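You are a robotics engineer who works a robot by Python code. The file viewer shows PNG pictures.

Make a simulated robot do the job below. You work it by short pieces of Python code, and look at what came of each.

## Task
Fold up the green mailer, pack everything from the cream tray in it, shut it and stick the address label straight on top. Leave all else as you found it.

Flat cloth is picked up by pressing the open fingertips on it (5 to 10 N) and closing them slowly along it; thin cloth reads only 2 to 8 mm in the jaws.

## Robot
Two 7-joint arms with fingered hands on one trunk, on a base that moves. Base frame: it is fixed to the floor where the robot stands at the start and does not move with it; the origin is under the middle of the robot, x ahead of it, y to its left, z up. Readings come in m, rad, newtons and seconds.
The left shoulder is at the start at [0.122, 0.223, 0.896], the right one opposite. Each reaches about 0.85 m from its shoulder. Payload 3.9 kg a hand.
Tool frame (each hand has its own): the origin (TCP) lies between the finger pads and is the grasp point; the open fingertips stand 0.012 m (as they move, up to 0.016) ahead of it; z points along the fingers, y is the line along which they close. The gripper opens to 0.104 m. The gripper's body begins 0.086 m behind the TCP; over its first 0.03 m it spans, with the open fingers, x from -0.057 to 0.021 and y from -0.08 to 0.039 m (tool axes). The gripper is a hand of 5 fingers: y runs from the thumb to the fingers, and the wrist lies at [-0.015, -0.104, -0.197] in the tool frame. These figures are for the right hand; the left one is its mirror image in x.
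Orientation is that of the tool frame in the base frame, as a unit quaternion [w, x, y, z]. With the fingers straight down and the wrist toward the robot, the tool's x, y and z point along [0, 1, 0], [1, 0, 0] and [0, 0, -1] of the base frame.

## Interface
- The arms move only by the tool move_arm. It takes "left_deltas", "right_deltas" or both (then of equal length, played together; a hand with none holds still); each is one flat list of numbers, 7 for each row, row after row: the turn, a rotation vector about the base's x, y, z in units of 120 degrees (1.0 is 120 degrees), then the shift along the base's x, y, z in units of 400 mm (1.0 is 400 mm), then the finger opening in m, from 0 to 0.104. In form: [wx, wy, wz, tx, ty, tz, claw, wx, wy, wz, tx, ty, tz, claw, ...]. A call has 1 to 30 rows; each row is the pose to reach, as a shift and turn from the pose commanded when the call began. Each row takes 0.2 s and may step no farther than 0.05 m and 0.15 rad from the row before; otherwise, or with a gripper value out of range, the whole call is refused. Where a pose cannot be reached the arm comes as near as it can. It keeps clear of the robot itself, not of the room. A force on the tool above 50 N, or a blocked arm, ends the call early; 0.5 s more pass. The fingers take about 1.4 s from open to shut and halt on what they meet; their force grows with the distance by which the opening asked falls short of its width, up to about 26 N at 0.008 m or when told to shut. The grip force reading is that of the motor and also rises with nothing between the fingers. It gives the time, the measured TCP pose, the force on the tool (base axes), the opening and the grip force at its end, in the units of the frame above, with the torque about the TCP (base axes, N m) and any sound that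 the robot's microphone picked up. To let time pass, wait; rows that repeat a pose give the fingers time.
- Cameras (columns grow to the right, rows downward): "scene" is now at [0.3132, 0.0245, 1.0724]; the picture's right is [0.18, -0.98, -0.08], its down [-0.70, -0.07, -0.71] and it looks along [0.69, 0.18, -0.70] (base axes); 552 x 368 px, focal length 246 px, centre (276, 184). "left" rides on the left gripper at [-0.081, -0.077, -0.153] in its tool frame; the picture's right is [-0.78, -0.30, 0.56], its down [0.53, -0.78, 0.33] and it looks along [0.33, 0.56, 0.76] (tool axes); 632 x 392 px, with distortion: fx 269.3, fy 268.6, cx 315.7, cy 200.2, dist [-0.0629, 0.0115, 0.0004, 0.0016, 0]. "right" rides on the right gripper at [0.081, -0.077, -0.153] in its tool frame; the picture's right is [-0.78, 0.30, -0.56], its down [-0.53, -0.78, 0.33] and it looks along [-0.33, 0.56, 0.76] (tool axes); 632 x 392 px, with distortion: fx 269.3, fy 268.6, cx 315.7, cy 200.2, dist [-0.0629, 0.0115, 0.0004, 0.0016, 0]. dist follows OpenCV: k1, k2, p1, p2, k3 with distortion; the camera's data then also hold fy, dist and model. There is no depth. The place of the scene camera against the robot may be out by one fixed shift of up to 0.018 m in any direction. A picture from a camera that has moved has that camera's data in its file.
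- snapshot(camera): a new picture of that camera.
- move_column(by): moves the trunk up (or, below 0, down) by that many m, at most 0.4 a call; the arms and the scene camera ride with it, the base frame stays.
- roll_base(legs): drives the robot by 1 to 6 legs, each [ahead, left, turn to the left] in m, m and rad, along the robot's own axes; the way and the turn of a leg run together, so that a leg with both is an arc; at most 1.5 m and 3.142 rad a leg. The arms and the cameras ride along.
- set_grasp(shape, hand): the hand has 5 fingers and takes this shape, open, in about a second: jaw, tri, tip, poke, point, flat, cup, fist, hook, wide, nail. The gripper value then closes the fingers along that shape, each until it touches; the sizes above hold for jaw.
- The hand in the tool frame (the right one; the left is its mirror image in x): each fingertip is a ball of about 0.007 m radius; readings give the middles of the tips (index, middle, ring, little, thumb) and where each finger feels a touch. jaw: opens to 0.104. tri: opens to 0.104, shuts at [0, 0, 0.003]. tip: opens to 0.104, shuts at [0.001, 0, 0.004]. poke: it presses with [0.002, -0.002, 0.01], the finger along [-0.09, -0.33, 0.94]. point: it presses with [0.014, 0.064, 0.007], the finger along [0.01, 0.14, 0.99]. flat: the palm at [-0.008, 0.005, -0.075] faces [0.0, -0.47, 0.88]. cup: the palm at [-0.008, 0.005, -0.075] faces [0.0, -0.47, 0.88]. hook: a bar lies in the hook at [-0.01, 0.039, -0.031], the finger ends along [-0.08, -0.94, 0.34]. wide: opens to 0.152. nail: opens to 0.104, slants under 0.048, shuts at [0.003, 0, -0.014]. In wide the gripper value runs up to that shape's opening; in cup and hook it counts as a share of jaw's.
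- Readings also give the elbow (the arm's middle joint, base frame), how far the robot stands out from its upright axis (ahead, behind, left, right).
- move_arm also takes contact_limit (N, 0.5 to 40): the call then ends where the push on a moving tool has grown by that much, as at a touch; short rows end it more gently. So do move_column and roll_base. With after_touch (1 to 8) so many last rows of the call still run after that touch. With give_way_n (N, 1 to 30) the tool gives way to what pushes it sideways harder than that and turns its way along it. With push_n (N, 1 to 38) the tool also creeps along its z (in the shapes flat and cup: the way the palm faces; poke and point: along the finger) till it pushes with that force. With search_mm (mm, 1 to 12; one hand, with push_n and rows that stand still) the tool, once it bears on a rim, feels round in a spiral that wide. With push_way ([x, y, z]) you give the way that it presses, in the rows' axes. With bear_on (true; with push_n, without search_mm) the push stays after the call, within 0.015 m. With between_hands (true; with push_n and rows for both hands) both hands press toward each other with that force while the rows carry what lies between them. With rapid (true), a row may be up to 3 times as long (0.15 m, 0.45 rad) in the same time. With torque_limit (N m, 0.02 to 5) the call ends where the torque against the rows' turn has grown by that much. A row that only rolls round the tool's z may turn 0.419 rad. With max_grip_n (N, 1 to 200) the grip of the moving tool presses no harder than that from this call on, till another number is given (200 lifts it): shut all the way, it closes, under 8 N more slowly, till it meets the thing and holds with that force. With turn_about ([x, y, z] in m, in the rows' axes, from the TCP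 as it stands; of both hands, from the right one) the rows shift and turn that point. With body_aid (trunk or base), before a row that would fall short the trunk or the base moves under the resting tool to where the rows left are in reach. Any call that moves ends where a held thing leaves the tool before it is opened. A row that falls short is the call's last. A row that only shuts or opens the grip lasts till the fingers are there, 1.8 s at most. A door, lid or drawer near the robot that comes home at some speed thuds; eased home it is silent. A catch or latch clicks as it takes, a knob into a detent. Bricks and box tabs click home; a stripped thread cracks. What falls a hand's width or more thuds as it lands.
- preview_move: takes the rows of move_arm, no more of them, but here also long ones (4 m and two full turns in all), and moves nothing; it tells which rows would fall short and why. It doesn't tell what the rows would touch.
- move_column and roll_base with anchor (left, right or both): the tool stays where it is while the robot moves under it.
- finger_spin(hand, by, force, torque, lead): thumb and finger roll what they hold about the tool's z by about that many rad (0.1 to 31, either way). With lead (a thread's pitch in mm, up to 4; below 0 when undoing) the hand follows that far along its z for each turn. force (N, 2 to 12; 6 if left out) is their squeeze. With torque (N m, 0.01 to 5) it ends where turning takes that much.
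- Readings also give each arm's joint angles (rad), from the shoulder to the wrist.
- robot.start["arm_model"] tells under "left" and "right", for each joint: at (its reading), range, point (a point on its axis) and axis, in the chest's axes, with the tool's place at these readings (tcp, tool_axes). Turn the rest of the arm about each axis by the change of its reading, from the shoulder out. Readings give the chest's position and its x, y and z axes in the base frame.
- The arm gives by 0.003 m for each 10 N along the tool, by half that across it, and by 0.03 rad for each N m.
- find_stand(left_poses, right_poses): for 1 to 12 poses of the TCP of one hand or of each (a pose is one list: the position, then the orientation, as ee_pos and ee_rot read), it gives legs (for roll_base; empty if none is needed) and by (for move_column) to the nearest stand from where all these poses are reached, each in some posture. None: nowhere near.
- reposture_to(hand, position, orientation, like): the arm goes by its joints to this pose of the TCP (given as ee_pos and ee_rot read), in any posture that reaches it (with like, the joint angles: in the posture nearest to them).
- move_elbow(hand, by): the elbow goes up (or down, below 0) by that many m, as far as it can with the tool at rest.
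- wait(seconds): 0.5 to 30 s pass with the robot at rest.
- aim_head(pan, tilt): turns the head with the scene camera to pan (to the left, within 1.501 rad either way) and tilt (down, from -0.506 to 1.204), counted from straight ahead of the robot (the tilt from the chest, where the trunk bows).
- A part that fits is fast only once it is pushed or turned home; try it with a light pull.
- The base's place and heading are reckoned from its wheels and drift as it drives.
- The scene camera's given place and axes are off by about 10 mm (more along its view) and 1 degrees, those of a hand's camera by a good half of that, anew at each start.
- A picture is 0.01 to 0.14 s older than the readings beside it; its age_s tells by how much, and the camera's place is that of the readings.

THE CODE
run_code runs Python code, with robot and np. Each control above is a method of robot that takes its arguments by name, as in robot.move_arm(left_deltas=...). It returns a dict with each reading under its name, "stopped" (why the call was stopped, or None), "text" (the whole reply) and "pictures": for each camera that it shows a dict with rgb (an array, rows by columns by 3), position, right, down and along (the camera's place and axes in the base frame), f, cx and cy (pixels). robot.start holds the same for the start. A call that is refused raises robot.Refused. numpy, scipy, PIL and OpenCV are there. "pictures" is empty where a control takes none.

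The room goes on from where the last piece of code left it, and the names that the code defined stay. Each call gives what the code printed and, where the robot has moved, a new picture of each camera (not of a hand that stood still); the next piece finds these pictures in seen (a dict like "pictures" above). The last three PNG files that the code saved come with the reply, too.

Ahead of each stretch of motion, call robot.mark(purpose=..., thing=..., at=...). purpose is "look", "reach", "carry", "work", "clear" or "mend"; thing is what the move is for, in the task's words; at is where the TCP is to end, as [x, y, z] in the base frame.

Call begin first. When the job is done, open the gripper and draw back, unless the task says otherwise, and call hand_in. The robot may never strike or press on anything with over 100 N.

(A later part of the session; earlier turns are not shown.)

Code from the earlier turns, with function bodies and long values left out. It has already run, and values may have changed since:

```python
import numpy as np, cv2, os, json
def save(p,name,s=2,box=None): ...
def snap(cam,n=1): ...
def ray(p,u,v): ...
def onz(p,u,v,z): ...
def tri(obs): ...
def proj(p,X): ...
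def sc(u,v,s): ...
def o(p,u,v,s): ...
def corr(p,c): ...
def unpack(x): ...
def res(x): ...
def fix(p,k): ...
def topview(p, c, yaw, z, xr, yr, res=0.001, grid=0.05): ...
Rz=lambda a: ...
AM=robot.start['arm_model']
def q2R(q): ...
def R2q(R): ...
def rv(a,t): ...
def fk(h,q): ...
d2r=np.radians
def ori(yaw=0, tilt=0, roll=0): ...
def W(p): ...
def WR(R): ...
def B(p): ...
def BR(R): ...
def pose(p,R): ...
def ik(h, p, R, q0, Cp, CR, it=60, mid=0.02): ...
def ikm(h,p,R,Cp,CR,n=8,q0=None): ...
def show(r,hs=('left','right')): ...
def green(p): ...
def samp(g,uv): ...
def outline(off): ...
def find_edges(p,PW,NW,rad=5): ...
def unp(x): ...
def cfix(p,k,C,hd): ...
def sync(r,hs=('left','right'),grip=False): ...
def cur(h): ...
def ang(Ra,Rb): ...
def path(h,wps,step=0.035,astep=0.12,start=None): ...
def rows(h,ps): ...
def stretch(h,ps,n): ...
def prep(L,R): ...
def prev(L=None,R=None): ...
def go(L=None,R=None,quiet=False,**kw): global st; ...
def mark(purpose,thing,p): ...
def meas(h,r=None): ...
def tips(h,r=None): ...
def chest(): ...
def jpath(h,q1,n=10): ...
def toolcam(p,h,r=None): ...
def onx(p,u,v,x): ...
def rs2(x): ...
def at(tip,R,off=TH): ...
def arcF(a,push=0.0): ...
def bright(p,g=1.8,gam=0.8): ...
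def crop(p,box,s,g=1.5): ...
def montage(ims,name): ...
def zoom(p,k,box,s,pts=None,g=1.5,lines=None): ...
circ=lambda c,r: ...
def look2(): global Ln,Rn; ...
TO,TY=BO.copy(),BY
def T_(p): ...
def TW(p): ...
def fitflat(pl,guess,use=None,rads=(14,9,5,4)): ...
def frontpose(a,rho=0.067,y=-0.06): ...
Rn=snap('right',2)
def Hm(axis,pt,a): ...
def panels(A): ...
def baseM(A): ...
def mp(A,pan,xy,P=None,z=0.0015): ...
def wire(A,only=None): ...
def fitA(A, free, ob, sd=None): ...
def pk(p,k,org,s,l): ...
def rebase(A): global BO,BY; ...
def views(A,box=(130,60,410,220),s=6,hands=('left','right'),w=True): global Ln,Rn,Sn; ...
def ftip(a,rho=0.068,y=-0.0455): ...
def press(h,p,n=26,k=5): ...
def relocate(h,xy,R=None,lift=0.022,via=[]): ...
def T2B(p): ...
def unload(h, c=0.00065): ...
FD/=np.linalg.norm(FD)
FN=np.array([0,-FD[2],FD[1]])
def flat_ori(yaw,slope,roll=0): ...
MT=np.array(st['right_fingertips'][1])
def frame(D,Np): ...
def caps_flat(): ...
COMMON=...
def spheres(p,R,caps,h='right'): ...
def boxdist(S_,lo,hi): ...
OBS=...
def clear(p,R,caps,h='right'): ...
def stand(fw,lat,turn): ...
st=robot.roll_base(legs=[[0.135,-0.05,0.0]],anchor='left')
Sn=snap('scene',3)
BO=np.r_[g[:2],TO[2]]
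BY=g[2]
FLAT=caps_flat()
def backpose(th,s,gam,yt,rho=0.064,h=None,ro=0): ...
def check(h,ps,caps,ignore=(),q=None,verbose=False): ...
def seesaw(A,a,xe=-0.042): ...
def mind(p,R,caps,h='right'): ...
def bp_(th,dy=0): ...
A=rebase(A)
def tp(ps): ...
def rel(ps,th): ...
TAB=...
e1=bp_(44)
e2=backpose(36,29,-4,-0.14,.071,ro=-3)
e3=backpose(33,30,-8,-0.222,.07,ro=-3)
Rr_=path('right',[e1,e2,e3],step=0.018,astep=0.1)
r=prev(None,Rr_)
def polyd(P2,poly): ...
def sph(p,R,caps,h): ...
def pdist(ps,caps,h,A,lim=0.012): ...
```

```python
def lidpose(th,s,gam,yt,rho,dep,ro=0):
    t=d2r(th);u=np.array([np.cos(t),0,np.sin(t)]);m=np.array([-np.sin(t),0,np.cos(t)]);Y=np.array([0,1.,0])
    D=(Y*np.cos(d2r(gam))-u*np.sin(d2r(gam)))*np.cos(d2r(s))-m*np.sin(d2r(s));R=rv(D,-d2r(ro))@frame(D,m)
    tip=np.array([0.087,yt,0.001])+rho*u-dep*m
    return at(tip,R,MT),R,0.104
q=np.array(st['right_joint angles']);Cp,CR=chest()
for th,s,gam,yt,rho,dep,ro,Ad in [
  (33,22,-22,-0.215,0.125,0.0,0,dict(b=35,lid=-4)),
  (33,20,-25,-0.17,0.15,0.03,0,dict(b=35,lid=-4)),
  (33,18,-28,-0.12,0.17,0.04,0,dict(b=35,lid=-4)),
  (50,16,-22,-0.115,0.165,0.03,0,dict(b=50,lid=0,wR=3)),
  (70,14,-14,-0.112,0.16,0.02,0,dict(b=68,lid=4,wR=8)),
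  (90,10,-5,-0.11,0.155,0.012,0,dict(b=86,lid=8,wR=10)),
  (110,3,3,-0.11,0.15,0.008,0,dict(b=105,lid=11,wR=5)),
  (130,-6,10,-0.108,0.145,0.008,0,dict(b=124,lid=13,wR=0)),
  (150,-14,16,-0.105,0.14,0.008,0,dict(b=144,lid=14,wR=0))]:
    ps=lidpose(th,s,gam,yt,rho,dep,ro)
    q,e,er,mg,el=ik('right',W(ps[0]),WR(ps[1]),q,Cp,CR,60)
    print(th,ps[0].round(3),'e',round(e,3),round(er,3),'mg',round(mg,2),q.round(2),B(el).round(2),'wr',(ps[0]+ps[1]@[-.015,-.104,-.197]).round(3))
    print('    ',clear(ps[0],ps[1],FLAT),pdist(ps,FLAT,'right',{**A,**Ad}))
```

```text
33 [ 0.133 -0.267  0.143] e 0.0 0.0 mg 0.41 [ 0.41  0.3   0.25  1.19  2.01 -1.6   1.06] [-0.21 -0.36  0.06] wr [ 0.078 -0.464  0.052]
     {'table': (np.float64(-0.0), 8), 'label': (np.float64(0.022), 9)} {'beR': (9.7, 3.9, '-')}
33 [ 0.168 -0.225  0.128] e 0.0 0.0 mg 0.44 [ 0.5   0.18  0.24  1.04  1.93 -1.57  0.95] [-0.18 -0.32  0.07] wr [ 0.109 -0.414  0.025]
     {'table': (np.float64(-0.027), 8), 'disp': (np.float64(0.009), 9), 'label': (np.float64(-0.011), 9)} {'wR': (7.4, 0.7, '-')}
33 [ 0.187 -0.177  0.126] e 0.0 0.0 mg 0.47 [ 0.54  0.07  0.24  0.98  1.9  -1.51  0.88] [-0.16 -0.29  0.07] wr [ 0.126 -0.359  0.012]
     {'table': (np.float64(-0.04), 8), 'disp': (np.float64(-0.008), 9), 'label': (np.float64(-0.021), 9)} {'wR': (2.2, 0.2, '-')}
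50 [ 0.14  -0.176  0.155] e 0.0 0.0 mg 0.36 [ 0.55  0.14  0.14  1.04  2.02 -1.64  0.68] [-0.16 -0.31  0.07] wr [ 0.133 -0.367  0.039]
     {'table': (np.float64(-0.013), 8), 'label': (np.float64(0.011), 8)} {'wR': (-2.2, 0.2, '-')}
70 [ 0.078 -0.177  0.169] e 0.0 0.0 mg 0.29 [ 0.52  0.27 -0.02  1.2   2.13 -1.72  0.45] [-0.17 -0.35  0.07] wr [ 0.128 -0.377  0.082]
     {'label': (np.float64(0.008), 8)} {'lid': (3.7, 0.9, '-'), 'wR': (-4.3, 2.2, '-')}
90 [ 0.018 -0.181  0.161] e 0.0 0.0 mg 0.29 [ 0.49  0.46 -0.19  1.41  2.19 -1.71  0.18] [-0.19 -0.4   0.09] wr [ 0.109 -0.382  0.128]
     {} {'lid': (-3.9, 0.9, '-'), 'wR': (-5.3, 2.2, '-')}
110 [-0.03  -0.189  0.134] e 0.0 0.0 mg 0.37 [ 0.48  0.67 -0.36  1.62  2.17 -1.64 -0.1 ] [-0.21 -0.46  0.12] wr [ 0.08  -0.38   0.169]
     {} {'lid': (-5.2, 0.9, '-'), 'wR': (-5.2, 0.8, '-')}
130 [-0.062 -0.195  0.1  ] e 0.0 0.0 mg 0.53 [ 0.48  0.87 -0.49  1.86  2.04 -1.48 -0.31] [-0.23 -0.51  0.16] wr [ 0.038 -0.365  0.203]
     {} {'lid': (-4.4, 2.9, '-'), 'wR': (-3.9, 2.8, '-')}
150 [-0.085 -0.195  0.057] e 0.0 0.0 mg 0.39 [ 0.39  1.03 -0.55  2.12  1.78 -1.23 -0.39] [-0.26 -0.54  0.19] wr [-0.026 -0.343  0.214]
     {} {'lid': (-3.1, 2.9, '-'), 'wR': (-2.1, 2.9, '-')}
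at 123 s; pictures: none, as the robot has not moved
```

```python
def obsd(ps,caps,h):
    C,r,k=sph(ps[0],ps[1],caps+COMMON,h);Pw=(C@Rz(BY).T+BO-TO)@Rz(TY);o={}
    for n,(lo,hi) in OBS.items():
        d=np.linalg.norm(np.maximum(0,np.maximum(np.array(lo)-Pw,Pw-np.array(hi))),axis=1)-r;i=d.argmin()
        if d[i]<0.03:o[n]=(round(float(d[i])*1000,1),round(float(k[i]),1))
    return o
A0={**A,'b':35,'lid':-4}
res=[]
for s in (20,25,30,35,40):
  for gam in (-30,-20,-10,0,10):
    for ro in (-20,0,20):
      for rho in (0.15,0.17,0.19):
       for yt in (-0.15,-0.13):
        for dep in np.arange(0.02,0.075,0.003):
            ps=lidpose(33,s,gam,yt,rho,dep,ro);pd=pdist(ps,FLAT,'right',A0,0.03)
            if min([v[0] for v in pd.values()]+[30])>3 and all(v[2]=='-' or k in('iR','sR') for k,v in pd.items()):
                o=obsd(ps,FLAT,'right');res.append((min([v[0] for v in o.values()]+[30]),s,gam,ro,rho,yt,round(dep,3),o,pd));break
res.sort(key=lambda t:-t[0])
for r_ in res[:14]:print(r_)
```

```text
(30, 30, 10, 20, 0.19, -0.15, np.float64(0.059), {}, {'wR': (4.5, 0.3, '-')})
(30, 35, 10, 0, 0.19, -0.15, np.float64(0.059), {}, {'wR': (4.6, 0.3, '-')})
(30, 40, 10, -20, 0.19, -0.15, np.float64(0.071), {}, {'wR': (4.0, 3.3, '-')})
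(30, 40, 10, 0, 0.19, -0.15, np.float64(0.068), {}, {'wR': (5.2, 0.2, '-')})
(29.1, 40, 0, 0, 0.19, -0.15, np.float64(0.062), {'label': (29.1, 8.0)}, {'wR': (3.4, 0.3, '-')})
(28.7, 40, -30, 0, 0.19, -0.15, np.float64(0.068), {'table': (28.7, 3.9), 'label': (29.3, 8.0)}, {'wR': (3.3, 2.1, '-')})
(28.5, 40, 10, -20, 0.17, -0.15, np.float64(0.065), {'table': (28.5, 2.9)}, {'wR': (3.3, 2.2, '-')})
(28.4, 35, 10, 20, 0.19, -0.15, np.float64(0.065), {'table': (28.4, 3.9)}, {'wR': (3.3, 0.2, '-')})
(27.6, 35, 10, -20, 0.19, -0.15, np.float64(0.062), {'disp': (28.6, 8.0), 'label': (27.6, 8.0)}, {'wR': (3.6, 3.4, '-')})
(27.3, 35, 10, 0, 0.19, -0.13, np.float64(0.071), {'table': (28.8, 2.9), 'disp': (28.3, 8.0), 'label': (27.3, 8.0)}, {'wR': (3.7, 0.0, '-')})
(26.5, 35, 10, 0, 0.17, -0.15, np.float64(0.059), {'table': (27.9, 2.9), 'disp': (27.5, 8.0), 'label': (26.5, 8.0)}, {'wR': (5.2, 0.3, '-')})
(25.4, 40, -30, 0, 0.17, -0.15, np.float64(0.059), {'table': (25.4, 3.9)}, {'beR': (15.8, 6.0, '-'), 'wR': (3.2, 2.2, '-')})
(25.1, 40, -10, -20, 0.15, -0.15, np.float64(0.056), {'table': (25.1, 2.9), 'label': (26.2, 8.0)}, {'beR': (23.4, 3.3, '-'), 'wR': (3.6, 2.3, '-')})
(24.5, 30, 10, 0, 0.19, -0.15, np.float64(0.053), {'disp': (25.5, 8.0), 'label': (24.5, 8.0)}, {'wR': (5.6, 0.3, '-')})
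at 123 s; pictures: none, as the robot has not moved
```

```python
LT=np.array([
 # th  s  gam  yt    rho   dep
 [33, 33,-10,-0.138,0.170,0.058],
 [50, 27,-10,-0.125,0.165,0.046],
 [70, 19,-7,-0.115,0.160,0.029],
 [90, 11,-2,-0.110,0.155,0.013],
 [110, 3, 4,-0.108,0.150,0.008],
 [130,-7, 10,-0.106,0.145,0.008],
 [150,-15,16,-0.105,0.140,0.008],
 [160,-18,18,-0.105,0.140,0.008]])
def lp_(th,extra=0): 
    v=[np.interp(th,LT[:,0],LT[:,i]) for i in range(1,6)];v[4]+=extra;return lidpose(th,*v)
p_out=lidpose(33,33,-10,-0.222,0.135,0.0)
p_mid=lidpose(33,33,-10,-0.19,0.162,0.024)
appr=path('right',[p_out,p_mid,lp_(33)],step=0.025)
for ps in appr: print(ps[0].round(3),obsd(ps,FLAT,'right'),pdist(ps,FLAT,'right',A0))
q=check('right',appr,FLAT)
push=[lp_(t) for t in np.arange(38,151,5.6)]
for t,ps in zip(np.arange(38,151,5.6),push):
    q,e,er,mg,el=ik('right',W(ps[0]),WR(ps[1]),q,Cp,CR,30)
    print(round(t),ps[0].round(3),round(e,3),round(mg,2),q.round(2),obsd(ps,FLAT,'right'),pdist(ps,FLAT,'right',{**A,'b':t,'lid':0}))
print(max(np.linalg.norm(a[0]-b[0]) for a,b in zip(push,push[1:])),max(ang(a[1],b[1]) for a,b in zip(push,push[1:])))
POKE=[((0.002,-0.002,0.002),(0.008,0.02,-0.045),0.009),((-0.011,0.02,-0.03),(-0.046,0.02,-0.04),0.016),((0.005,-0.005,-0.04),(0.005,-0.04,-0.09),0.014),((0.003,0.005,-0.078),(0.0,-0.045,-0.118),0.018),((-0.041,0.005,-0.078),(-0.035,-0.045,-0.118),0.018)]
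Rl=ori(-75,10)
pl=(np.array([0.022,0.263,0.012]),Rl,0.104)
for t in (90,120,150): print(t,pdist(pl,POKE,'left',{**A,'b':t-3,'lid':8},0.04),obsd(pl,POKE,'left'))
```

```text
[ 0.119 -0.26   0.138] {} {'beR': (11.4, 2.9, '-')}
[ 0.134 -0.258  0.151] {} {}
[ 0.149 -0.256  0.163] {} {}
[ 0.167 -0.24   0.16 ] {'label': (28.0, 8.0)} {'wR': (8.3, 1.9, '-')}
[ 0.185 -0.224  0.158] {'label': (13.4, 8.0)} {'wR': (3.7, 0.8, '-')}
[ 0.193 -0.207  0.15 ] {'label': (2.0, 8.0)} {'wR': (4.0, 0.6, '-')}
[ 0.201 -0.19   0.142] {'disp': (19.3, 8.0), 'label': (-9.4, 8.0)} {'wR': (4.3, 0.4, '-')}
[ 0.21  -0.172  0.133] {'table': (25.0, 3.9), 'disp': (8.5, 8.0), 'label': (-20.7, 8.0)} {'wR': (4.3, 1.1, '-')}
right 8 rows; joint margin 0.47 unreached [] near {'label': (-0.021, 8, 7), 'disp': (0.009, 8, 7)}
38 [ 0.195 -0.172  0.144] 0.0 0.53 [ 0.64  0.28 -0.03  1.07  1.83 -1.48  1.01] {'disp': (16.5, 8.0), 'label': (-13.9, 8.0)} {'wR': (1.6, 1.1, '-')}
44 [ 0.177 -0.171  0.155] 0.0 0.51 [ 0.61  0.27 -0.01  1.13  1.87 -1.5   0.93] {'disp': (24.9, 8.0), 'label': (-6.5, 8.0)} {'wR': (-1.0, 1.1, '-')}
49 [ 0.158 -0.17   0.163] 0.0 0.49 [ 0.58  0.27 -0.    1.18  1.91 -1.52  0.85] {'label': (0.5, 8.0)} {'wR': (-3.1, 0.2, '-')}
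55 [ 0.139 -0.17   0.169] 0.0 0.45 [ 0.56  0.28 -0.    1.21  1.95 -1.55  0.77] {'label': (6.4, 8.0)} {'wR': (-5.6, 0.2, '-')}
60 [ 0.119 -0.171  0.174] 0.0 0.42 [ 0.55  0.3  -0.02  1.25  1.99 -1.59  0.69] {'label': (12.2, 8.0)} {'wR': (-7.8, 0.2, '-')}
66 [ 0.099 -0.172  0.176] 0.0 0.39 [ 0.53  0.32 -0.04  1.28  2.04 -1.62  0.6 ] {'label': (18.2, 8.0)} {'wR': (-8.8, 1.1, '-')}
72 [ 0.079 -0.173  0.176] 0.0 0.36 [ 0.52  0.34 -0.07  1.32  2.07 -1.64  0.51] {'label': (24.7, 8.0)} {'lid': (9.9, 0.8, '-'), 'wR': (-8.9, 4.7, '-')}
77 [ 0.06  -0.175  0.175] 0.0 0.34 [ 0.51  0.38 -0.1   1.35  2.11 -1.66  0.43] {} {'lid': (5.6, 0.9, '-'), 'wR': (-10.4, 4.7, '-')}
83 [ 0.041 -0.177  0.172] 0.0 0.33 [ 0.5   0.42 -0.14  1.4   2.14 -1.68  0.34] {} {'lid': (1.4, 0.8, '-'), 'wR': (-11.6, 4.7, '+')}
88 [ 0.023 -0.179  0.166] 0.0 0.32 [ 0.49  0.47 -0.18  1.44  2.16 -1.68  0.25] {} {'lid': (-2.8, 0.8, '-'), 'wR': (-11.6, 4.8, '-')}
94 [ 0.007 -0.181  0.16 ] 0.0 0.32 [ 0.49  0.52 -0.23  1.49  2.17 -1.68  0.16] {} {'lid': (-4.8, 0.8, '-'), 'wR': (-11.7, 4.7, '+')}
100 [-0.007 -0.183  0.152] 0.0 0.33 [ 0.49  0.57 -0.28  1.53  2.17 -1.67  0.07] {} {'lid': (-6.0, 0.8, '-'), 'wR': (-11.1, 4.6, '-')}
105 [-0.02  -0.185  0.144] 0.0 0.35 [ 0.49  0.63 -0.32  1.59  2.17 -1.65 -0.01] {} {'lid': (-7.0, 0.8, '-'), 'wR': (-9.2, 1.2, '-')}
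111 [-0.032 -0.187  0.134] 0.0 0.38 [ 0.48  0.68 -0.36  1.64  2.15 -1.63 -0.09] {} {'lid': (-7.6, 0.8, '-'), 'wR': (-9.2, 0.2, '+')}
116 [-0.041 -0.189  0.125] 0.0 0.41 [ 0.49  0.74 -0.41  1.7   2.13 -1.6  -0.17] {} {'lid': (-7.0, 0.9, '-'), 'wR': (-6.8, 0.8, '-')}
122 [-0.05  -0.191  0.115] 0.0 0.45 [ 0.5   0.79 -0.45  1.76  2.1  -1.56 -0.23] {} {'lid': (-6.5, 0.9, '-'), 'wR': (-5.8, 0.8, '-')}
128 [-0.058 -0.193  0.105] 0.0 0.49 [ 0.5   0.84 -0.49  1.82  2.06 -1.51 -0.28] {} {'lid': (-6.0, 0.9, '-'), 'wR': (-4.8, 0.8, '-')}
133 [-0.065 -0.194  0.095] 0.0 0.55 [ 0.5   0.89 -0.52  1.9   2.01 -1.46 -0.32] {} {'lid': (-5.5, 0.9, '-'), 'wR': (-3.8, 0.8, '-')}
139 [-0.073 -0.195  0.083] 0.0 0.54 [ 0.48  0.94 -0.54  1.97  1.95 -1.39 -0.35] {} {'lid': (-5.1, 0.9, '-'), 'wR': (-3.0, 0.8, '-')}
144 [-0.079 -0.196  0.071] 0.0 0.47 [ 0.46  0.99 -0.56  2.05  1.87 -1.32 -0.37] {} {'lid': (-4.7, 0.9, '-'), 'wR': (-2.0, 0.8, '-')}
150 [-0.085 -0.196  0.059] 0.0 0.39 [ 0.43  1.04 -0.58  2.12  1.79 -1.24 -0.38] {} {'lid': (-4.2, 0.9, '-'), 'wR': (-0.9, 0.8, '-')}
0.020668527412693687 0.11167755116103985
90 {'beL': (36.8, 1.9, '+'), 'sL': (39.4, 0.1, '+'), 'iL': (-0.8, 0.0, '+')} {'table': (0.7, 0.0)}
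120 {'beL': (28.0, 1.3, '+'), 'sL': (39.4, 0.1, '+'), 'iL': (-0.8, 0.0, '+')} {'table': (0.7, 0.0)}
150 {'beL': (23.2, 1.0, '-'), 'sL': (39.4, 0.1, '+'), 'iL': (-0.8, 0.0, '+')} {'table': (0.7, 0.0)}
at 123 s; pictures: none, as the robot has not moved
```

```python
LT=np.array([
 # th  s  gam  yt    rho   dep
 [33, 39,-30,-0.147,0.175,0.062],
 [50, 30,-25,-0.133,0.172,0.048],
 [70, 20,-15,-0.120,0.165,0.030],
 [90, 11,-4,-0.110,0.157,0.014],
 [110, 3, 4,-0.108,0.150,0.008],
 [130,-7, 10,-0.106,0.145,0.008],
 [150,-15,16,-0.105,0.140,0.008],
 [160,-18,18,-0.105,0.140,0.008]])
p_out=lidpose(33,36,-20,-0.222,0.125,0.0)
p_mid=lidpose(33,39,-30,-0.192,0.155,0.024)
appr=path('right',[p_out,p_mid,lp_(33)],step=0.025)
for ps in appr: print(ps[0].round(3),obsd(ps,FLAT,'right'),pdist(ps,FLAT,'right',A0))
q=check('right',appr,FLAT)
ths=np.arange(38,151,5.6)
push=[lp_(t) for t in ths]
for t,ps in zip(ths,push):
    q,e,er,mg,el=ik('right',W(ps[0]),WR(ps[1]),q,Cp,CR,30)
    print(round(t),ps[0].round(3),round(e,3),round(mg,2),q.round(2),obsd(ps,FLAT,'right'),pdist(ps,FLAT,'right',{**A,'b':t,'lid':0}))
print(max(np.linalg.norm(a[0]-b[0]) for a,b in zip(push,push[1:])),max(ang(a[1],b[1]) for a,b in zip(push,push[1:])))
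```

```text
[ 0.12  -0.257  0.141] {} {}
[ 0.136 -0.252  0.157] {} {}
[ 0.148 -0.24   0.155] {} {}
[ 0.16  -0.228  0.154] {} {'wR': (10.2, 1.9, '-')}
[ 0.172 -0.217  0.153] {} {'wR': (7.2, 2.8, '-')}
[ 0.184 -0.202  0.146] {} {'wR': (5.9, 2.6, '-')}
[ 0.197 -0.187  0.139] {} {'wR': (4.7, 2.4, '-')}
[ 0.209 -0.172  0.132] {'table': (25.1, 3.9)} {'wR': (3.5, 2.2, '-')}
right 8 rows; joint margin 0.56 unreached [] near {}
38 [ 0.193 -0.172  0.143] 0.0 0.55 [ 0.4   0.15  0.13  1.37  1.75 -1.2   1.1 ] {'table': (24.0, 8.0)} {'wR': (1.7, 2.2, '-')}
44 [ 0.175 -0.172  0.153] 0.0 0.54 [ 0.41  0.13  0.15  1.35  1.82 -1.28  0.98] {'table': (20.2, 8.0)} {'wR': (-0.1, 1.2, '-')}
49 [ 0.156 -0.172  0.161] 0.0 0.53 [ 0.42  0.13  0.17  1.33  1.88 -1.37  0.86] {'table': (17.5, 8.0)} {'wR': (-1.8, 1.2, '-')}
55 [ 0.137 -0.173  0.167] 0.0 0.55 [ 0.43  0.15  0.15  1.31  1.94 -1.46  0.76] {'table': (19.6, 8.0)} {'wR': (-4.2, 0.2, '-')}
60 [ 0.117 -0.174  0.171] 0.0 0.48 [ 0.44  0.18  0.13  1.3   1.99 -1.53  0.66] {'table': (24.3, 8.0)} {'wR': (-6.5, 0.2, '-')}
66 [ 0.098 -0.175  0.173] 0.0 0.41 [ 0.46  0.22  0.08  1.3   2.04 -1.59  0.57] {'label': (27.5, 8.0)} {'wR': (-8.5, 0.2, '-')}
72 [ 0.078 -0.176  0.174] 0.0 0.36 [ 0.47  0.26  0.03  1.31  2.08 -1.64  0.48] {'label': (25.9, 8.0)} {'wR': (-8.9, 1.2, '-')}
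77 [ 0.06  -0.178  0.173] 0.0 0.33 [ 0.47  0.32 -0.03  1.33  2.12 -1.68  0.4 ] {'label': (28.2, 8.0)} {'lid': (7.8, 0.9, '-'), 'wR': (-8.8, 4.7, '-')}
83 [ 0.041 -0.179  0.17 ] 0.0 0.31 [ 0.48  0.38 -0.1   1.37  2.15 -1.7   0.31] {} {'lid': (2.8, 0.9, '-'), 'wR': (-10.3, 4.7, '-')}
88 [ 0.024 -0.179  0.166] 0.0 0.31 [ 0.48  0.44 -0.16  1.42  2.17 -1.7   0.23] {} {'lid': (-1.7, 0.9, '-'), 'wR': (-11.5, 4.7, '-')}
94 [ 0.008 -0.181  0.159] 0.0 0.31 [ 0.49  0.5  -0.22  1.47  2.18 -1.7   0.15] {} {'lid': (-3.8, 0.8, '-'), 'wR': (-11.6, 4.7, '-')}
100 [-0.006 -0.183  0.152] 0.0 0.32 [ 0.49  0.56 -0.27  1.52  2.18 -1.68  0.06] {} {'lid': (-5.3, 0.8, '-'), 'wR': (-10.6, 4.6, '-')}
105 [-0.019 -0.185  0.144] 0.0 0.35 [ 0.49  0.62 -0.32  1.58  2.17 -1.66 -0.02] {} {'lid': (-6.8, 0.8, '-'), 'wR': (-9.1, 0.5, '-')}
111 [-0.032 -0.187  0.134] 0.0 0.38 [ 0.48  0.68 -0.36  1.64  2.15 -1.63 -0.09] {} {'lid': (-7.6, 0.8, '-'), 'wR': (-9.2, 0.2, '+')}
116 [-0.041 -0.189  0.125] 0.0 0.41 [ 0.49  0.74 -0.41  1.7   2.13 -1.6  -0.17] {} {'lid': (-7.0, 0.9, '-'), 'wR': (-6.8, 0.8, '-')}
122 [-0.05  -0.191  0.115] 0.0 0.45 [ 0.5   0.79 -0.45  1.76  2.1  -1.56 -0.23] {} {'lid': (-6.5, 0.9, '-'), 'wR': (-5.8, 0.8, '-')}
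128 [-0.058 -0.193  0.105] 0.0 0.49 [ 0.5   0.84 -0.49  1.82  2.06 -1.51 -0.28] {} {'lid': (-6.0, 0.9, '-'), 'wR': (-4.8, 0.8, '-')}
133 [-0.065 -0.194  0.095] 0.0 0.55 [ 0.5   0.89 -0.52  1.9   2.01 -1.46 -0.32] {} {'lid': (-5.5, 0.9, '-'), 'wR': (-3.8, 0.8, '-')}
139 [-0.073 -0.195  0.083] 0.0 0.54 [ 0.48  0.94 -0.54  1.97  1.95 -1.39 -0.35] {} {'lid': (-5.1, 0.9, '-'), 'wR': (-3.0, 0.8, '-')}
144 [-0.079 -0.196  0.071] 0.0 0.47 [ 0.46  0.99 -0.56  2.05  1.87 -1.32 -0.37] {} {'lid': (-4.7, 0.9, '-'), 'wR': (-2.0, 0.8, '-')}
150 [-0.085 -0.196  0.059] 0.0 0.39 [ 0.43  1.04 -0.58  2.12  1.79 -1.24 -0.38] {} {'lid': (-4.2, 0.9, '-'), 'wR': (-0.9, 0.8, '-')}
0.02094333060289737 0.13415996923776524
at 123 s; pictures: none, as the robot has not moved
```

```python
print(B(Sn['position']), B(st['chest position']))
for t in (100,110,120,130,140,150):
    print(t,mp({**A,'b':t-4,'lid':12},'t',(0.415,0)).round(3))
Rn2=Rn; from PIL import Image
Image.fromarray(Sn['rgb'].astype(np.uint8)).resize((1104,736)).save('a.png')
```

```text
[-0.2326 -0.039   0.5284] [-0.3655 -0.0373  0.3526]
100 [0.002 0.    0.316]
110 [-0.052  0.     0.297]
120 [-0.101  0.     0.268]
130 [-0.144  0.     0.232]
140 [-0.181  0.     0.188]
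150 [-0.209  0.     0.139]
at 123 s; pictures: a.png
```

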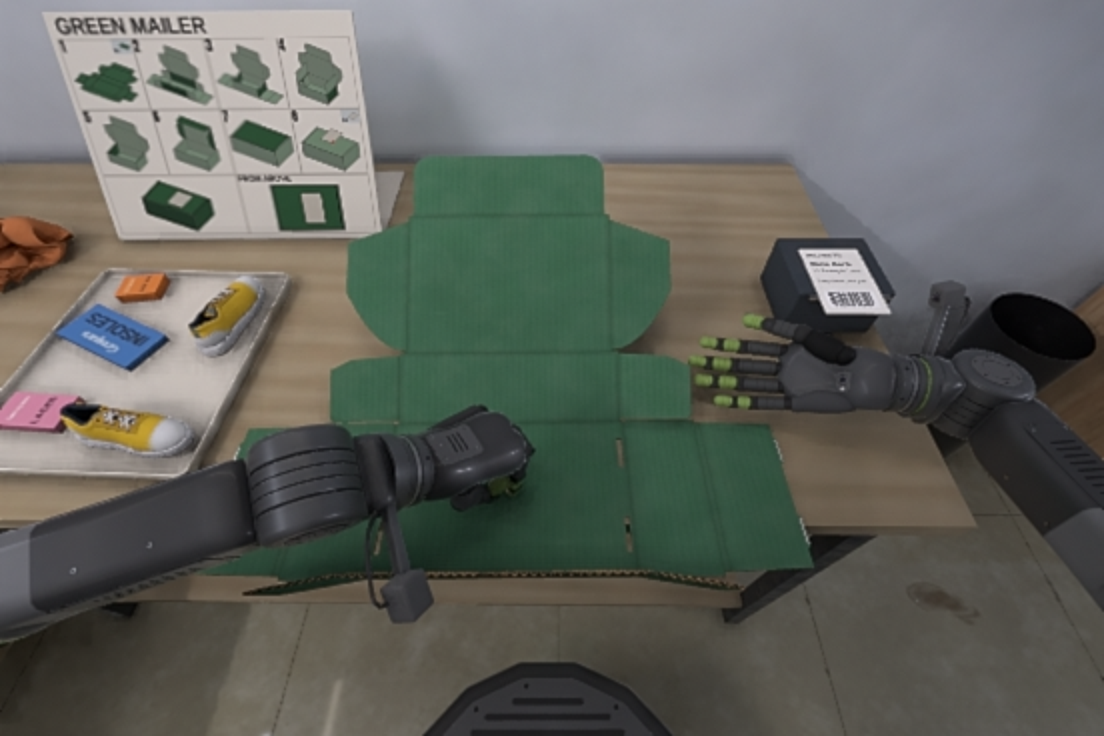

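```python
unload('left')
p0,R0,_=cur('left');print(p0)
Lp=path('left',[(p0+[0,0,0.024],None,0.104,0.025),([0.012,0.08,0.04],ori(-61,11),None),([0.022,0.24,0.035],Rl,None),([0.022,0.263,0.018],Rl,None,0.03)],step=0.04)
check('left',Lp,POKE)
for ps in Lp: print(ps[0].round(3),pdist(ps,POKE,'left',A0))
prev(Lp,appr) if len(Lp)==len(appr) else print(len(Lp),len(appr))
mark('reach','green mailer',[0.022,0.263,0.012])
go(Lp,appr)
press('left',[0.022,0.263,0.012],32)
views(A0,box=(100,40,460,320),s=4)
```

```text
[ 0.0046 -0.008  -0.0136]
left 10 rows; joint margin 0.28 unreached [] near {'table': (-0.001, 0, 0)}
[ 0.005 -0.008  0.01 ] {'base': (-2.5, 0.0, '+')}
[0.007 0.021 0.02 ] {'base': (7.4, 0.0, '+')}
[0.01  0.051 0.03 ] {}
[0.012 0.08  0.04 ] {}
[0.014 0.112 0.039] {}
[0.016 0.144 0.038] {}
[0.018 0.176 0.037] {}
[0.02  0.208 0.036] {}
[0.022 0.24  0.035] {}
[0.022 0.263 0.018] {'iL': (5.2, 0.0, '+')}
10 8
!! off left 0.0042 0.029
t 126.6 stopped None
left B [0.0222 0.2638 0.0221] F [-0.3  0.3  0.8] M [-0.01, 0.02, 0.02] w 0.0 gf 0.1 poke q [0.78, 1.388, -1.075, 1.841, 2.117, -0.855, -1.258] el [-0.26  0.5   0.29]
right B [ 0.208  -0.1733  0.1313] F [0.2 0.4 0.3] M [-0.02, 0.0, 0.03] w 0.0001 gf 0.0 flat q [0.471, 0.581, -0.482, 1.412, 2.358, -0.707, 0.981] el [-0.2  -0.44  0.1 ]
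  >> left joints allow a turn about the tool's z of: [2.618, -0.524]
  >> right joints allow a turn about the tool's z of: [1.396, -1.92]
left pressing [0.0196 0.2612 0.0067] [-2.8, -1.7, 32.0]
at 128 s; pictures: scene, right, left, a.png, b.png, c.png
```

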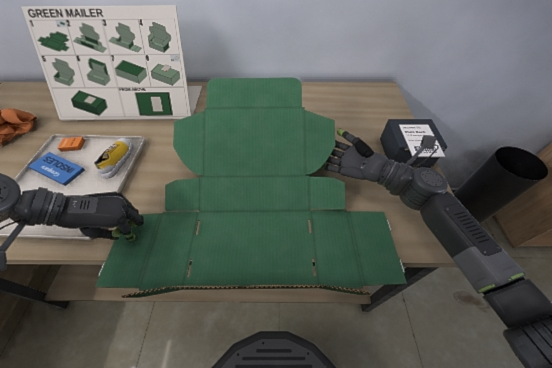

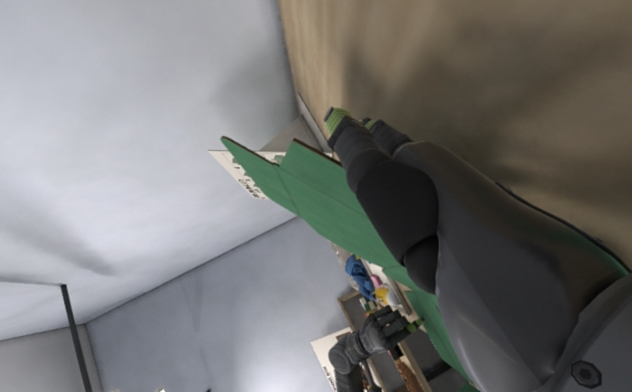

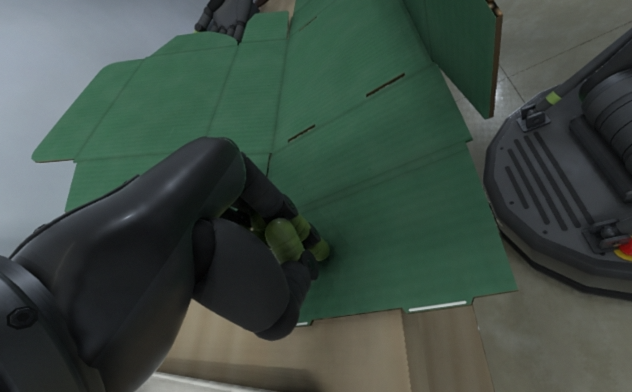

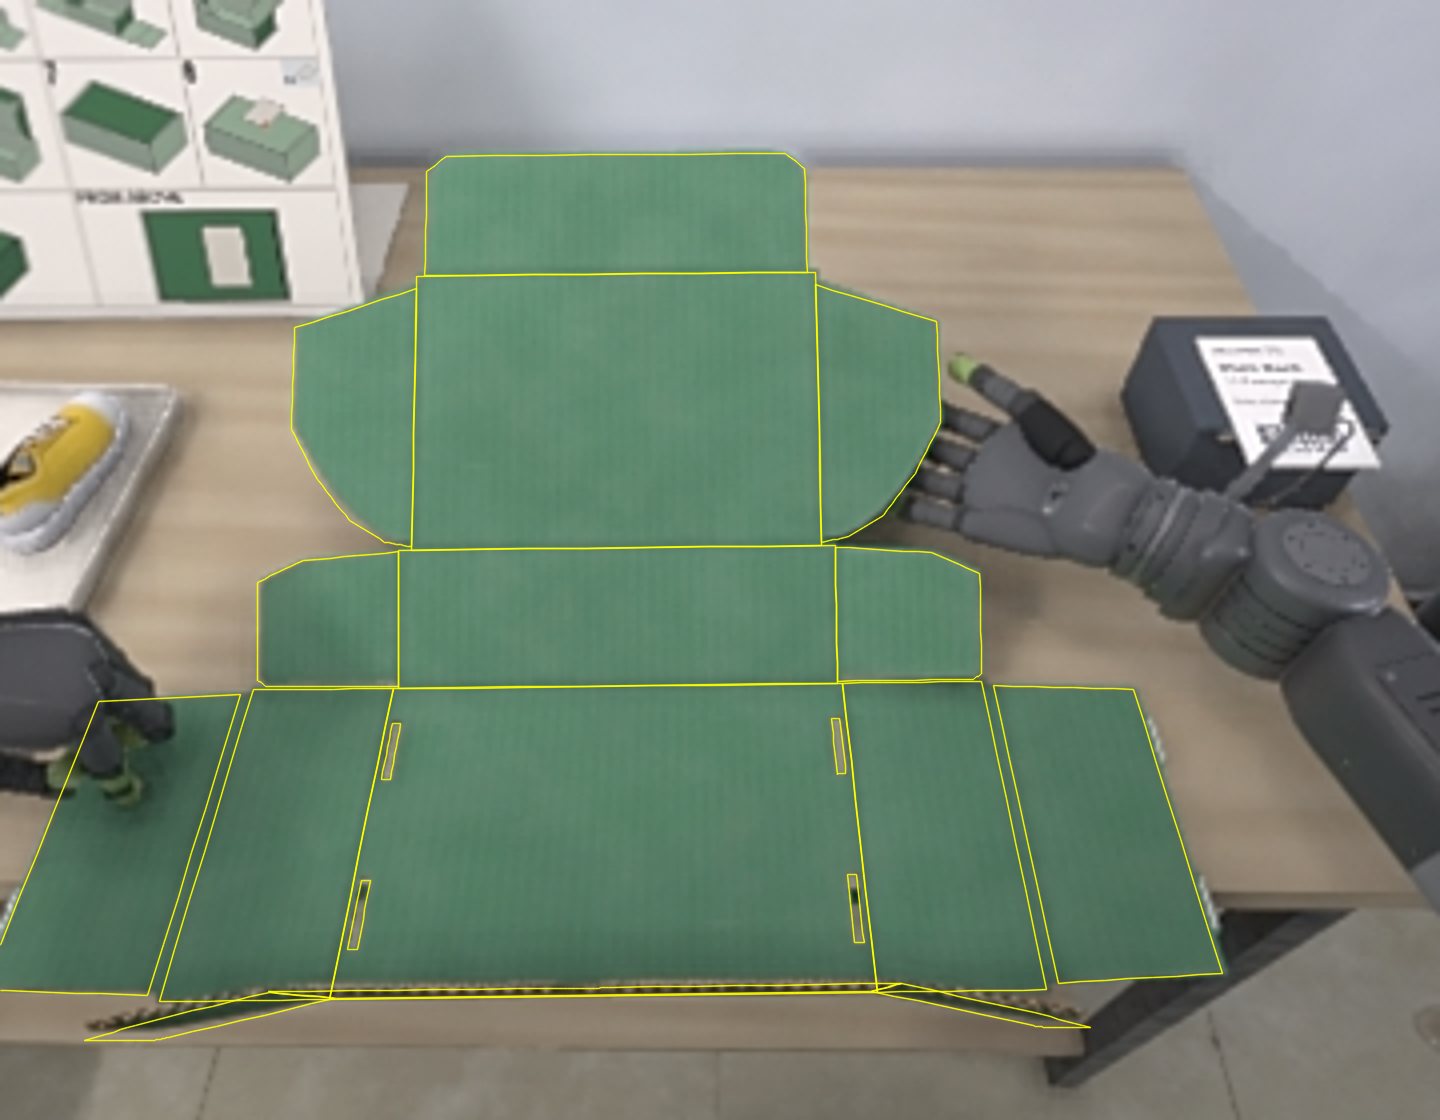

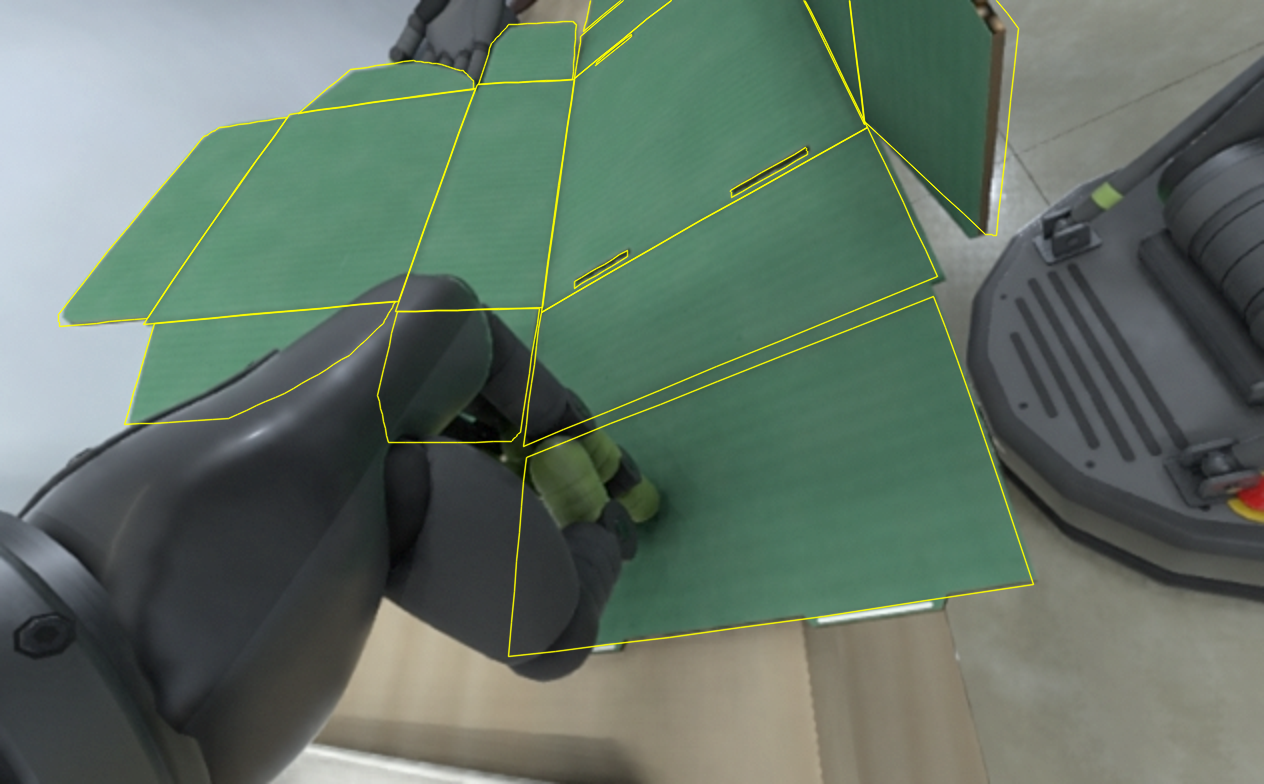

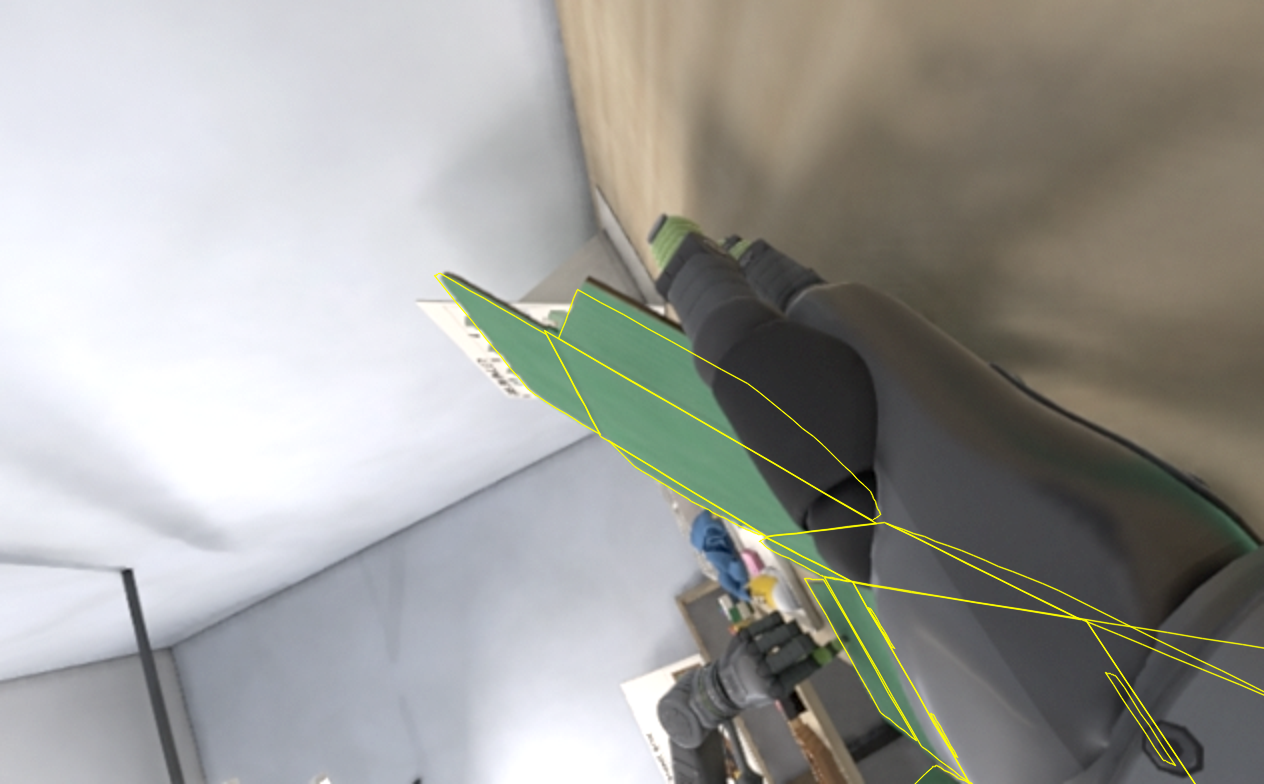

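```python
mark('work','green mailer',push[15][0])
go(R=path('right',push[:16],astep=0.145))
views({**A,'b':117,'lid':10},box=(100,0,460,320),s=3,hands=('left',))
```

```text
t 132.9 stopped None
right B [-0.0499 -0.1931  0.1161] F [ 1.1 -0.7  1.9] M [0.12, -0.07, -0.11] w 0.0961 gf 0.0 flat q [0.449, 0.724, -0.351, 1.772, 2.042, -1.623, -0.194] el [-0.22 -0.48  0.12]
  >> left_still pressing with: 32
  >> left_touch: [[-0.0061, -0.0002, 0.0088], -, -, -, -]
  >> right_touch: [-, [-0.0108, 0.104, -0.0141], [-0.0331, 0.0944, -0.0186], -, -]
  >> right joints allow a turn about the tool's z of: [3.84, -1.396]
at 133 s; pictures: scene, right, a.png, b.png
```

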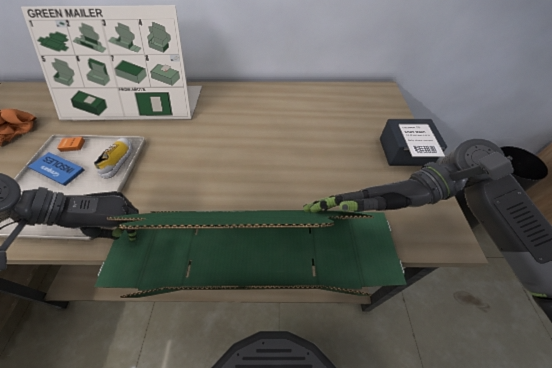

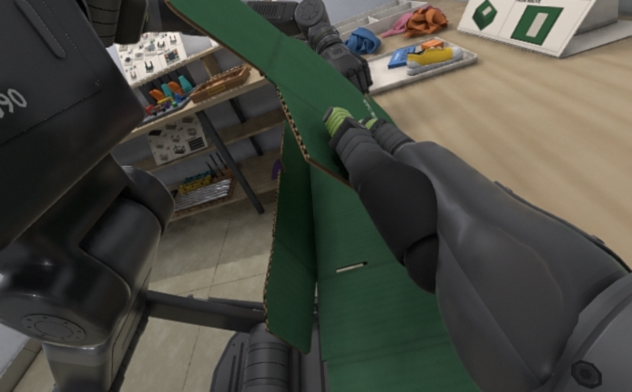

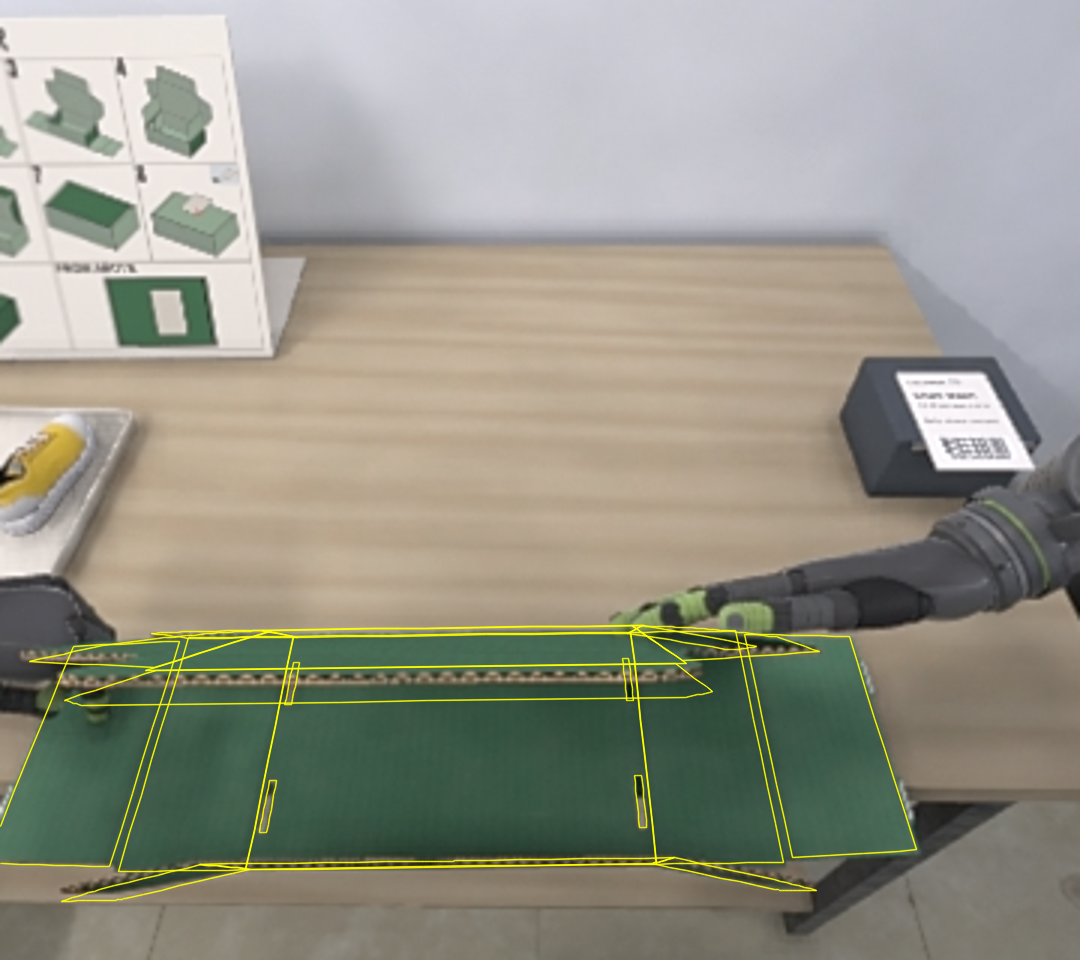

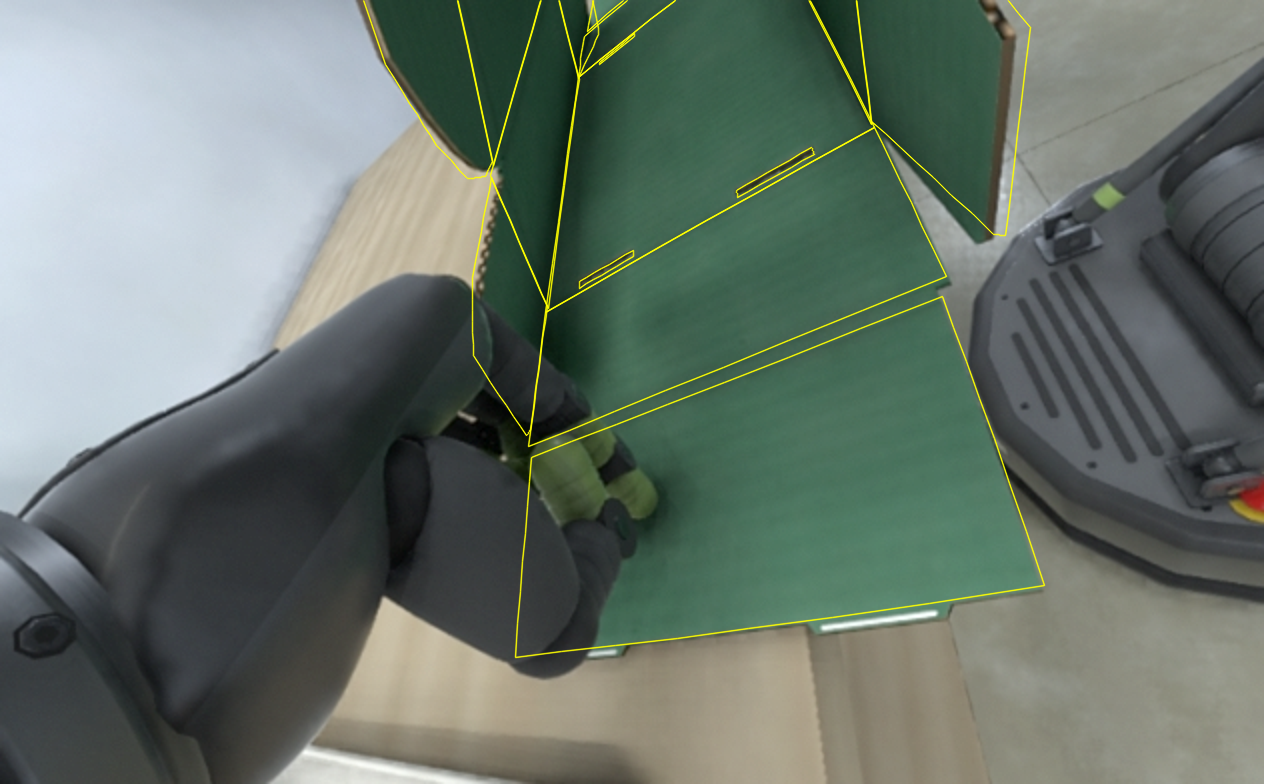

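```python
Rn=snap('right',2);c=fix(Rn,'right')
for t in (122,130,140,146,152):
    print(t,[proj(c,W(mp({**A,'b':t-4,'lid':8},'t',(0.415,y)))).round(0).tolist() for y in (-0.105,0,0.105)])
```

```text
122 [[161.0, 7.0], [206.0, 1.0], [229.0, -1.0]]
130 [[144.0, 72.0], [190.0, 47.0], [215.0, 33.0]]
140 [[140.0, 140.0], [182.0, 98.0], [206.0, 75.0]]
146 [[144.0, 174.0], [182.0, 126.0], [205.0, 98.0]]
152 [[151.0, 203.0], [185.0, 151.0], [207.0, 119.0]]
at 133 s; pictures: none, as the robot has not moved
```

```python
mark('work','green mailer',push[-1][0])
go(R=path('right',push[16:]+[(None,None,None)]*3,astep=0.145))
views({**A,'b':144,'lid':9},box=(100,100,460,368),s=3,hands=('left','right'))
```

```text
t 135.1 stopped None
right B [-0.0837 -0.1965  0.0616] F [ 0.9 -0.1  5.6] M [0.52, -0.1, -0.05] w 0.0961 gf 0.0 flat q [0.264, 0.857, -0.314, 2.136, 1.681, -1.436, -0.353] el [-0.26 -0.5   0.14]
  >> left_mean force: [6.11, -6.21, 30.35]
  >> left_still pressing with: 32
  >> left_touch: [[-0.0098, -0.0058, 0.0081], -, -, -, -]
  >> right_mean force: [1.31, 0.62, 4.89]
  >> right_touch: [-, [-0.0106, 0.1055, -0.0154], [-0.0325, 0.0969, -0.0188], -, -]
  >> right joints allow a turn about the tool's z of: [2.793, -2.967]
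at 136 s; pictures: scene, right, a.png, b.png, c.png
```

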